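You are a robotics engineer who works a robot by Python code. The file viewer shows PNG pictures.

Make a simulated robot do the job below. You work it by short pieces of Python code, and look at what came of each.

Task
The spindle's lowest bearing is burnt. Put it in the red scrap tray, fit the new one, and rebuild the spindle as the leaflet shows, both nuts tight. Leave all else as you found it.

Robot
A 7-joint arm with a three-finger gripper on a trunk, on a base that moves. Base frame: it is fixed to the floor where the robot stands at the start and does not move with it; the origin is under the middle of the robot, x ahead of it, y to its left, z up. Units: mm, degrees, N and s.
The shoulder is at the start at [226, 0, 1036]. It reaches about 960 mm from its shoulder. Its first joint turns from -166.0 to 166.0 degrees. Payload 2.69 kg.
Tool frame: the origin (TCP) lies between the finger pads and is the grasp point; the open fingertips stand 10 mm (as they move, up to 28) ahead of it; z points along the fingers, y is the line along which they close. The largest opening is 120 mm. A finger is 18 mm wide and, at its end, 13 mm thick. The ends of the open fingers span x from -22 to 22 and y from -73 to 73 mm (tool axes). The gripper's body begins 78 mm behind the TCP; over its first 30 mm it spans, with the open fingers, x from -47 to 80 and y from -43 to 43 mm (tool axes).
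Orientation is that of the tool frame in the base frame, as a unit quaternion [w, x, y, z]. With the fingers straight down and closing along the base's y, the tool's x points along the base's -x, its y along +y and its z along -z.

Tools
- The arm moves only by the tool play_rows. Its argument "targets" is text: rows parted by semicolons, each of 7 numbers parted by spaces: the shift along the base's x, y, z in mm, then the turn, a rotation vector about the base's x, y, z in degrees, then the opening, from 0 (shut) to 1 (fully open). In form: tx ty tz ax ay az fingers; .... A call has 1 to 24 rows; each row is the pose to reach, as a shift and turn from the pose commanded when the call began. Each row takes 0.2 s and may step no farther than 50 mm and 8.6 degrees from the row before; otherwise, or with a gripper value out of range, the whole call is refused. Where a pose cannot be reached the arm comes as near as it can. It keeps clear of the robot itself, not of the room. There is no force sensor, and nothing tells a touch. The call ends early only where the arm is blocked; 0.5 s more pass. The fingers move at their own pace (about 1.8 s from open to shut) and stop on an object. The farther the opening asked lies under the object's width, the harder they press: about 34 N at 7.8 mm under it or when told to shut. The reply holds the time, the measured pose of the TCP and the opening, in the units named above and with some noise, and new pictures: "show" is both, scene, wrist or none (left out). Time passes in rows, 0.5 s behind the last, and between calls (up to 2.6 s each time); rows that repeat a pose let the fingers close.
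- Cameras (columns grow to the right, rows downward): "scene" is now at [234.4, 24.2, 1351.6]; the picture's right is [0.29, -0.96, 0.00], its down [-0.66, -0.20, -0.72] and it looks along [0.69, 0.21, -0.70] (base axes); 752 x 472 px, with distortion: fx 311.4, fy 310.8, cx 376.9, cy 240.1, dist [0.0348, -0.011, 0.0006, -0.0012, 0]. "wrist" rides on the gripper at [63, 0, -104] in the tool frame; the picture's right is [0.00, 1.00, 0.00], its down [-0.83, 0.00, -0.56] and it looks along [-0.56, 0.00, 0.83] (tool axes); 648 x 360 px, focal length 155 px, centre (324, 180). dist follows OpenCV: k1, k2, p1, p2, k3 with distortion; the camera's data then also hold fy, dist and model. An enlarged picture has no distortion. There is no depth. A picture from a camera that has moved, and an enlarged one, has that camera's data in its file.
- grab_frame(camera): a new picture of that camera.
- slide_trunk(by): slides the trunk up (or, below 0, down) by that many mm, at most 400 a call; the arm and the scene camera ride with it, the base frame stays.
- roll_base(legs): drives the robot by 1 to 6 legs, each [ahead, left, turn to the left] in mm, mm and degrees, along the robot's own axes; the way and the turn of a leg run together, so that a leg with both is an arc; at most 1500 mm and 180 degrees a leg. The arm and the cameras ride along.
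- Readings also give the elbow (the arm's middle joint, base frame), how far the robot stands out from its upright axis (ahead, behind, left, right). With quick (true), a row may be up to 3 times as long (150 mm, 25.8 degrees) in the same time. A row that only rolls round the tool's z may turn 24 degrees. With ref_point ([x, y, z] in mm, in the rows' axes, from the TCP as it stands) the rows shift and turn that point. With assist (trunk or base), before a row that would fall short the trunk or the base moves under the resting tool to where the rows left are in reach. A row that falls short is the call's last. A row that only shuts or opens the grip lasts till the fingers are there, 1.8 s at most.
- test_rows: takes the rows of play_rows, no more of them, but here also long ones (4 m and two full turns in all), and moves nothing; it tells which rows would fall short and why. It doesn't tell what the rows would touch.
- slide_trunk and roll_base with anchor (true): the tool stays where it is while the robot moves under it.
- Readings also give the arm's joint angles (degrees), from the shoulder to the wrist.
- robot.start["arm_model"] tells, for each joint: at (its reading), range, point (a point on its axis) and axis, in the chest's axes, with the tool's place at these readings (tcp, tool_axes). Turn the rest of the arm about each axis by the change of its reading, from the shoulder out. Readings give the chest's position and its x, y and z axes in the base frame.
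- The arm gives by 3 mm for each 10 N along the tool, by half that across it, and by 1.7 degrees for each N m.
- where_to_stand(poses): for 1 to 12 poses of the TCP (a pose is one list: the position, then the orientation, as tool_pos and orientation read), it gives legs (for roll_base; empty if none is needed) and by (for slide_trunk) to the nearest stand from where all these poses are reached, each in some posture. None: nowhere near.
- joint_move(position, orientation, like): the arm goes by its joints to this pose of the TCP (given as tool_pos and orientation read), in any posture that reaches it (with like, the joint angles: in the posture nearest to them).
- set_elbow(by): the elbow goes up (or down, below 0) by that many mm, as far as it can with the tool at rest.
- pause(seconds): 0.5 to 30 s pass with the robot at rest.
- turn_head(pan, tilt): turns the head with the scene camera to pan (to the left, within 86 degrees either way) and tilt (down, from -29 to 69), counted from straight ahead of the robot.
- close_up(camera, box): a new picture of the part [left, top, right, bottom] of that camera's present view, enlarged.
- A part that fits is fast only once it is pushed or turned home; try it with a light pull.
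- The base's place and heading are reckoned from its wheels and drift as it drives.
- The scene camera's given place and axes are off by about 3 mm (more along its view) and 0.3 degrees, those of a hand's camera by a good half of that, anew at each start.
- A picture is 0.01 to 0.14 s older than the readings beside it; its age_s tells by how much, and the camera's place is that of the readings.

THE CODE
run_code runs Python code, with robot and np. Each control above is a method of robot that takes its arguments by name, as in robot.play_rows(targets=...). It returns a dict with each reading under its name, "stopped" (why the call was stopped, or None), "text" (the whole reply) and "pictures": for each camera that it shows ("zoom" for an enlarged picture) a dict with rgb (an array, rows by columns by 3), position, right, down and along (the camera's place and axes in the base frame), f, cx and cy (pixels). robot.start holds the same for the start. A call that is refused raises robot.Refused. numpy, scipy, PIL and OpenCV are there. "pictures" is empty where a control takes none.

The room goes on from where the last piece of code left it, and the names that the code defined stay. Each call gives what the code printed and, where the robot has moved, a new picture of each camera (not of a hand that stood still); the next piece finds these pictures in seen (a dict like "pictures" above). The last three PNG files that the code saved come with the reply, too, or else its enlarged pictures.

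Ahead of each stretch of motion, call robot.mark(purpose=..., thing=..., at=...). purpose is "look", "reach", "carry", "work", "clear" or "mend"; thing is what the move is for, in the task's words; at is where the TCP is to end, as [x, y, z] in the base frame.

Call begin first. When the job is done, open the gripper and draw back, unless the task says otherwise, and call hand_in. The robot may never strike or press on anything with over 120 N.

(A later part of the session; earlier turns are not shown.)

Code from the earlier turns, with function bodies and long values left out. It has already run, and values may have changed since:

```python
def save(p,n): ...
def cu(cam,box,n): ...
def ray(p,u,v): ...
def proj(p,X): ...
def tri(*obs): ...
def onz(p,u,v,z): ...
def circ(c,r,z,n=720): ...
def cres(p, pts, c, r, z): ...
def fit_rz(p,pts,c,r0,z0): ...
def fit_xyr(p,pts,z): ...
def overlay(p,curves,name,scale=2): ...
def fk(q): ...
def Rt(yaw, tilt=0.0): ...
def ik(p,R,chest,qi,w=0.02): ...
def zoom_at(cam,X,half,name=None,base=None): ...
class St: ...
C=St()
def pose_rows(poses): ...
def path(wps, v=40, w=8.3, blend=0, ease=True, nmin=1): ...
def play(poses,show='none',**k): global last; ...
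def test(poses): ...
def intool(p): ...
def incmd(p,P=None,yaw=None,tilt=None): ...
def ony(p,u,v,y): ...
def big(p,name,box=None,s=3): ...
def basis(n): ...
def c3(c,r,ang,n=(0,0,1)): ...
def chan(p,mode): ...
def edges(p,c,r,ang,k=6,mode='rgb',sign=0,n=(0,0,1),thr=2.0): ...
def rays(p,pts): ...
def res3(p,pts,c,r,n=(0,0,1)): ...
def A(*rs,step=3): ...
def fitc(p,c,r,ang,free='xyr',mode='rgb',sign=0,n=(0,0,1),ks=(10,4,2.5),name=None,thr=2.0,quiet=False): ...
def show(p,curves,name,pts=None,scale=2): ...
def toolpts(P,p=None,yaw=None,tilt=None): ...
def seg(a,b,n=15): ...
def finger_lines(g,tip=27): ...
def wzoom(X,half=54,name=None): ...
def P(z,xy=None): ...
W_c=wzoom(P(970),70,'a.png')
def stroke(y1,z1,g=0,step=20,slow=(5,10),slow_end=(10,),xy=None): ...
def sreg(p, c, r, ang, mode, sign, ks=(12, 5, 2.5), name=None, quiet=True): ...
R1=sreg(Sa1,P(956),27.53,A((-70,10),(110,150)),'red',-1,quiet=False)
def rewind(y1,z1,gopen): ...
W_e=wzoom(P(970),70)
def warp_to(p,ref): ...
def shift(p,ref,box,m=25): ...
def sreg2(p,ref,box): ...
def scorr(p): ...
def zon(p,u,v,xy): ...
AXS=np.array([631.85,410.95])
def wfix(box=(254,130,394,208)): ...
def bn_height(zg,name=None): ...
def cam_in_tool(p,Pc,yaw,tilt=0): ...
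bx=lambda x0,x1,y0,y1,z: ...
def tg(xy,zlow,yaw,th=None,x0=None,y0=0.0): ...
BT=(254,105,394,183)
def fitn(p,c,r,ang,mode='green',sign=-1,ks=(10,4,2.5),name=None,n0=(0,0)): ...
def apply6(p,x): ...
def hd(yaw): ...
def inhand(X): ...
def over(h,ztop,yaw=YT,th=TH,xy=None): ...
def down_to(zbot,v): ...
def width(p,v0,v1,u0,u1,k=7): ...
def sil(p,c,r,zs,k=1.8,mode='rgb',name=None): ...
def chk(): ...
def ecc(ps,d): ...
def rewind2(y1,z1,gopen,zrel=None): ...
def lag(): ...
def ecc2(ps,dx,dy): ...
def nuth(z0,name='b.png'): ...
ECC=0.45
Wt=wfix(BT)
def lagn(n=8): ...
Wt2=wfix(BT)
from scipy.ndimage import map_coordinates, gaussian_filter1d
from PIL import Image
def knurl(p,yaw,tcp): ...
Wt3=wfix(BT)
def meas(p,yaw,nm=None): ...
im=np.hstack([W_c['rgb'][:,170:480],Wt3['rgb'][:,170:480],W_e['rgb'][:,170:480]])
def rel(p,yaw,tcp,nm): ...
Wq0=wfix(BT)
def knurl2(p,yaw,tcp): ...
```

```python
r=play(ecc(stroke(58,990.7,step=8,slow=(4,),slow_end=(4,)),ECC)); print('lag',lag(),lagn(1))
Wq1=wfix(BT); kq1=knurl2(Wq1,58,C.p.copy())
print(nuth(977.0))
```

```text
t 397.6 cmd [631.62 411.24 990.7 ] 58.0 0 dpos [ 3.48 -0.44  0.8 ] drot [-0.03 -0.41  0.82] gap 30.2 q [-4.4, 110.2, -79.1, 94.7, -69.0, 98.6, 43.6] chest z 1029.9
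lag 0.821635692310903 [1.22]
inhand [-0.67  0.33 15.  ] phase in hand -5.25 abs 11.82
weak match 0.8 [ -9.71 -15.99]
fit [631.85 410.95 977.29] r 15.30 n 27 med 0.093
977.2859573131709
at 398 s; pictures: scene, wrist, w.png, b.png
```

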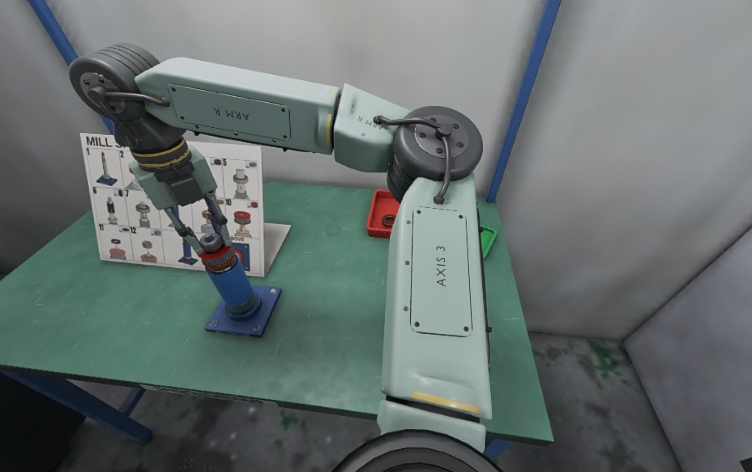

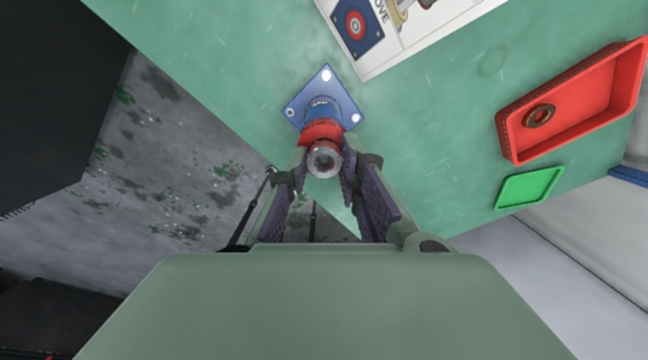

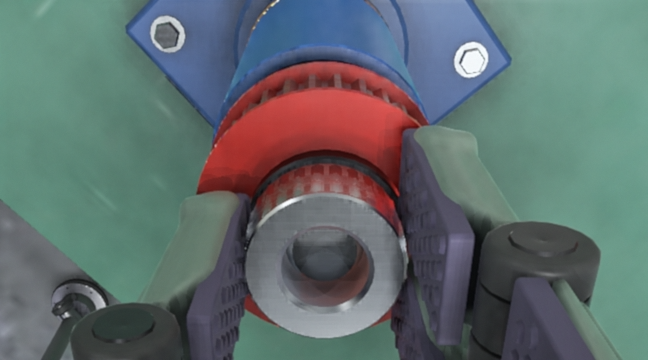

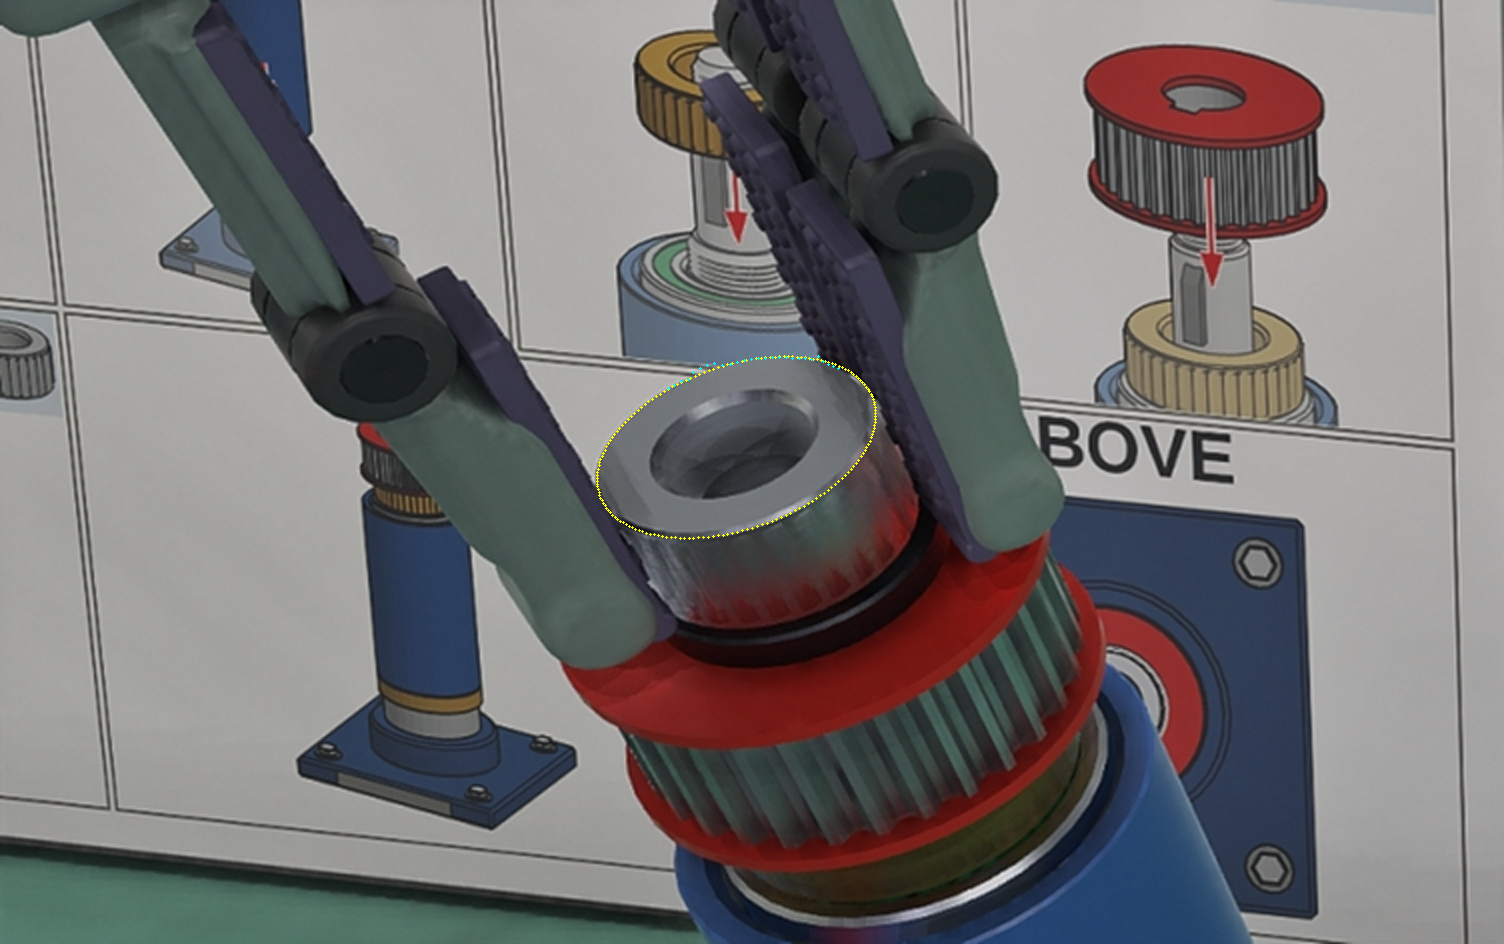

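```python
print(R1['position'],R1['f'],R1['cx'],R1['cy'])
Z=zoom_at('scene',[635,405,955],52); print(Z['position'],Z['f'],Z['cx'],Z['cy'])
import cv2
def unwarp(p,off=(0,0,0)):
    # resample on the vertical plane through the axis that faces the camera
    v=np.r_[AXS,0]-np.r_[R1['position'][:2],0]; v/=np.linalg.norm(v); e=np.array([v[1],-v[0],0])
    us=np.arange(-45,45,0.125); zs=np.arange(1000,870,-0.125)
    U,Zz=np.meshgrid(us,zs); X=np.r_[AXS,0]+U[...,None]*e+Zz[...,None]*np.array([0,0,1.])
    uv=proj(p,X.reshape(-1,3)).reshape(U.shape+(2,)).astype(np.float32)
    return cv2.remap(p['rgb'],uv[...,0],uv[...,1],cv2.INTER_CUBIC)
a=unwarp(R1); bq=unwarp(Z)
def tm(a,b,box,m=40):
    x0,y0,x1,y1=box; T=a[y0:y1,x0:x1]; S=b[y0-m:y1+m,max(0,x0-m):x1+m]
    R=cv2.matchTemplate(S,T,cv2.TM_CCOEFF_NORMED); _,v,_,l=cv2.minMaxLoc(R)
    return (l[0]-m)*0.125,-(l[1]-m)*0.125,round(v,2)
Image.fromarray(np.hstack([a,bq])).save('cmp.png')
```

```text
[ 349.25   29.02 1349.06] 2339.4 1562.4 128.2
[ 354.1   23.6 1345.3] 2233.3 1529.5 172.1
at 398 s; pictures: cmp.png
```

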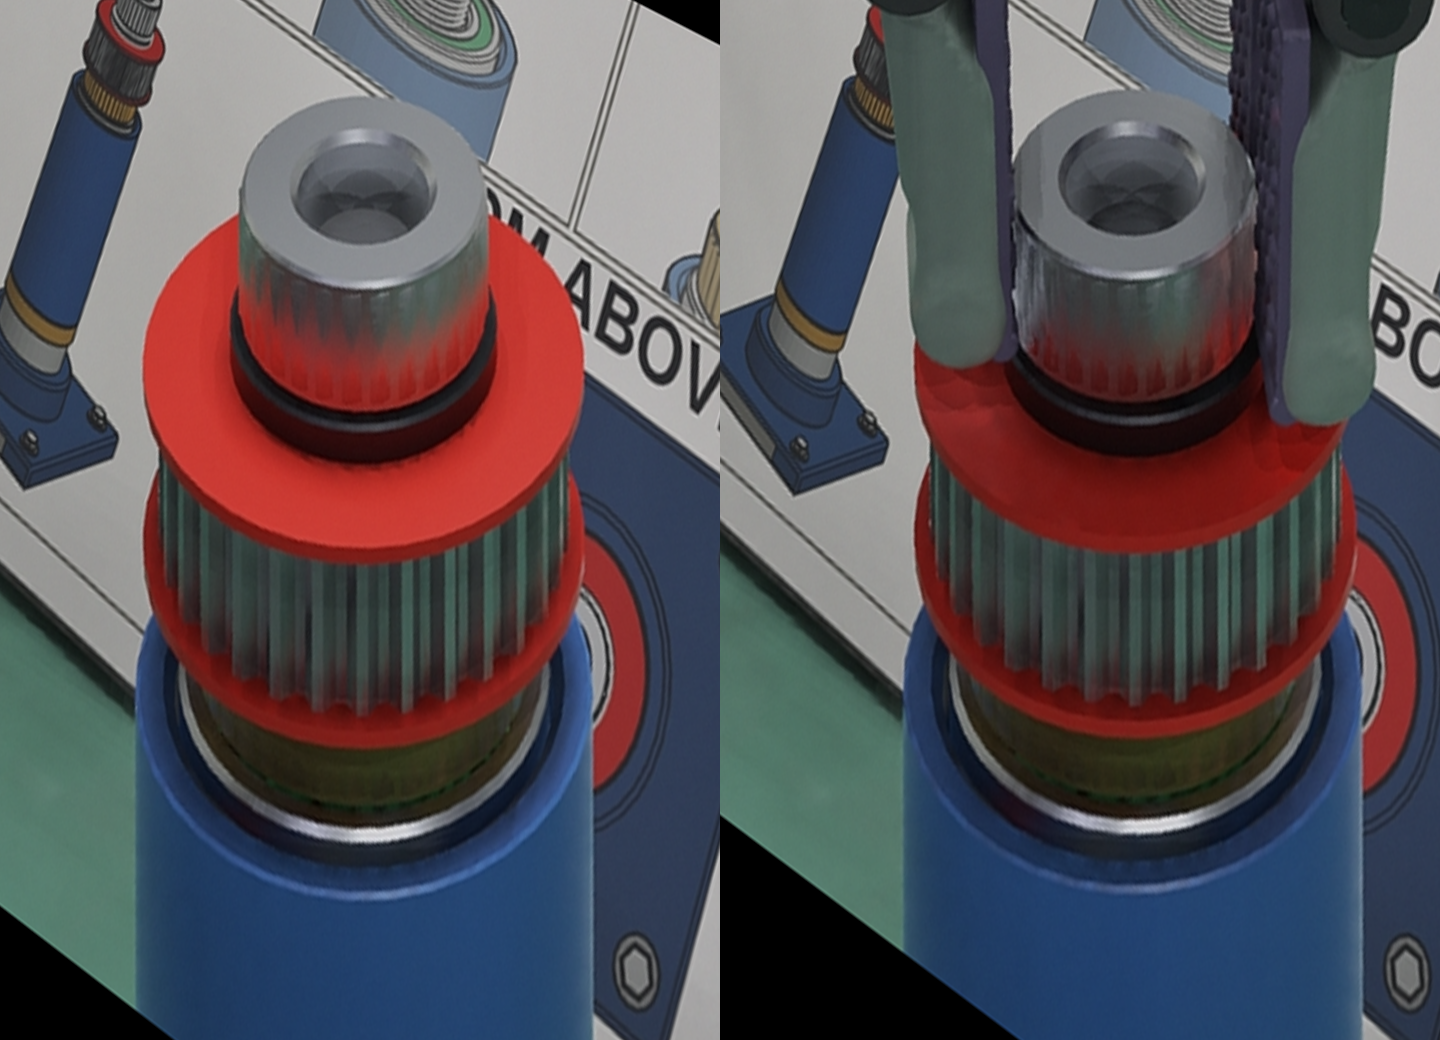

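```python
goal=np.array([560.,270.,1090.])
robot.mark(purpose='clear',thing='top nut',at=list(goal))
p0=C.p.copy()
ps=[(p0,58.8,0,0),(p0,58.8,0,46)]
C.yaw=58.8; C.g=46
rest=path([(P(1035,p0[:2]),58.8,0,66),(np.array([612,372,1078.]),58.8,0,92),(goal,58.8,0,120)],v=[22,36,36],blend=0.7)
C.yaw=58.0; C.g=0
ps+=rest
for q in ps: print(np.round(q[0],1),round(q[1],1),round(q[3]))
print(robot.test_rows(targets=pose_rows(ps))['text'][:200])
r=play(ps)
Zf=zoom_at('scene',[635,405,880],75,'z1.png')
Zt=zoom_at('scene',[1003,187,770],60,'z2.png')
```

```text
[631.6 411.2 990.7] 58.8 0
[631.6 411.2 990.7] 58.8 46
[ 631.6  411.2 1000.6] 58.8 50
[ 631.6  411.2 1020.4] 58.8 59
[ 628.3  404.7 1040.1] 58.8 69
[ 620.4  388.8 1059.5] 58.8 81
[ 610.2  368.5 1075. ] 58.8 92
[ 596.6  341.9 1081.5] 58.8 100
[ 582.   313.1 1084.9] 58.8 108
[ 567.3  284.4 1088.3] 58.8 116
[ 560.  270. 1090.] 58.8 120
every row is in reach
t 400.6 cmd [ 560.  270. 1090.] 58.8 0.0 dpos [ 0.8  0.5 -0.7] drot [ 0.06 -0.1  -0.23] gap 119.9 q [15.5, 116.0, -56.9, 113.3, -51.7, 106.1, 52.6] chest z 1028.6
at 401 s; pictures: scene, wrist, z1.png, z2.png
```

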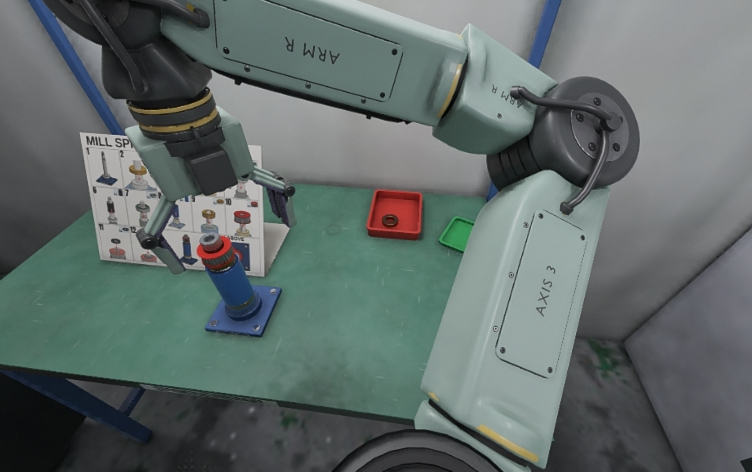

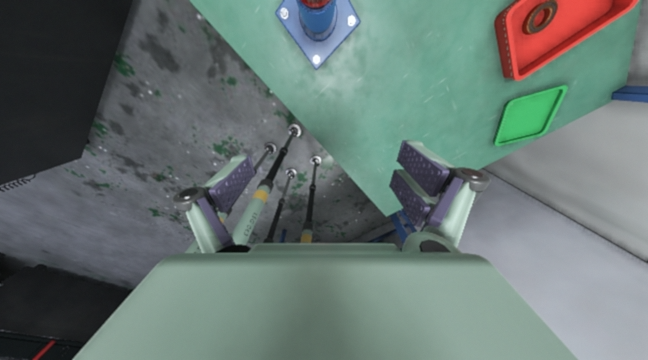

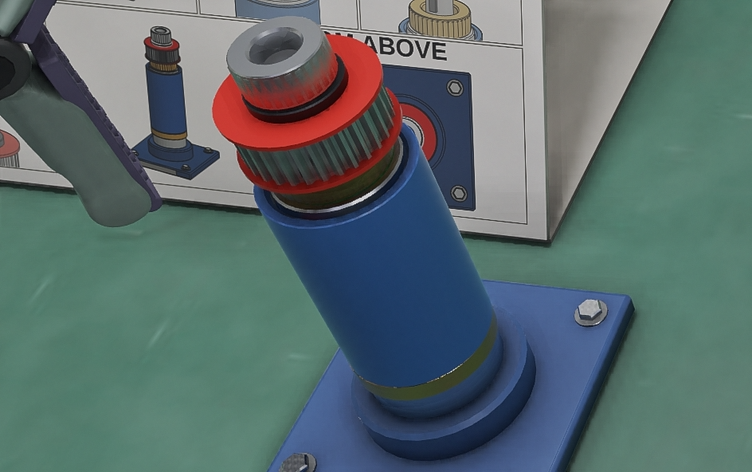

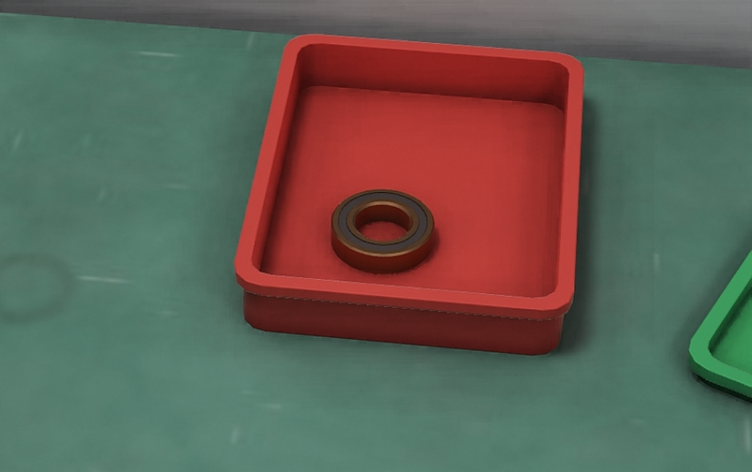

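```python
Z=zoom_at('scene',[635,405,955],52)
a=unwarp(R1); bq=unwarp(Z)
for nm,box in [('nut',(260,110,470,300)),('washer',(240,380,490,470)),('pulley',(170,470,560,570)),('housing',(170,800,560,920))]:
    print(nm,tm(a,bq,box,60))
Image.fromarray(np.hstack([a,bq])).save('cmp.png')
save(robot.start['pictures']['scene'],'s0.png')
```

```text
nut (6.125, 1.0, 0.99)
washer (6.375, 0.875, 0.98)
pulley (6.625, 1.25, 1.0)
housing (6.375, 1.0, 0.98)
at 401 s; pictures: cmp.png, s0.png
```

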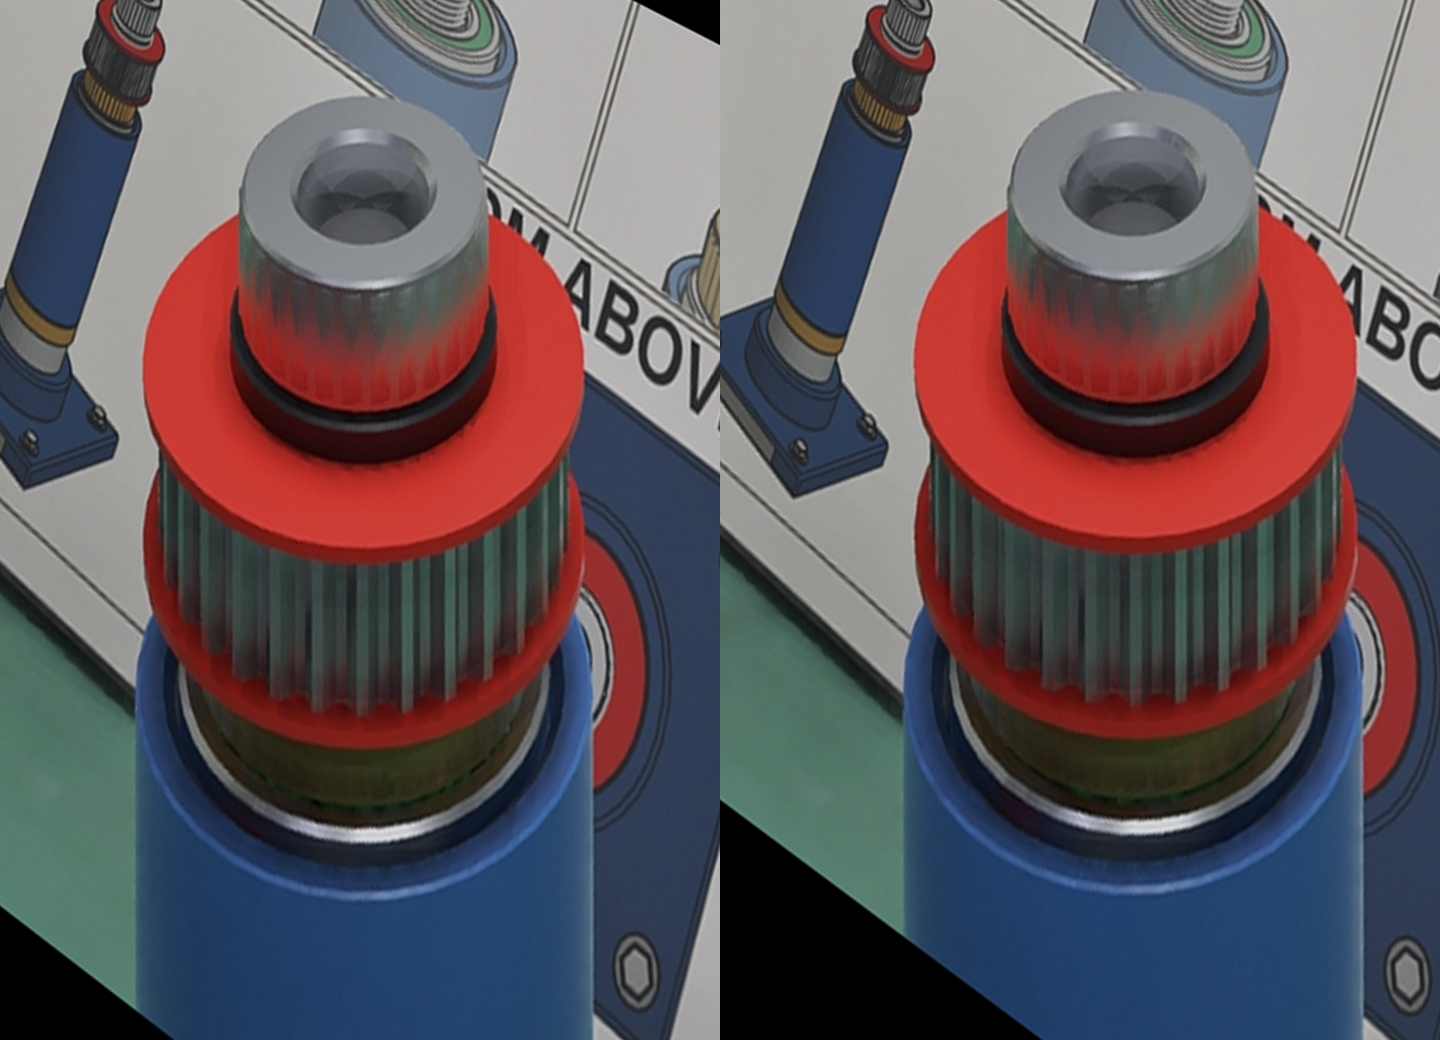

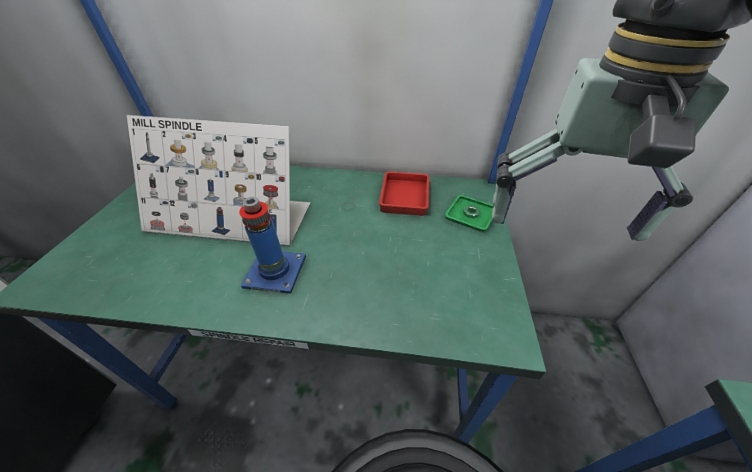

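Request:
hand_in()

```text
Handed in.
```

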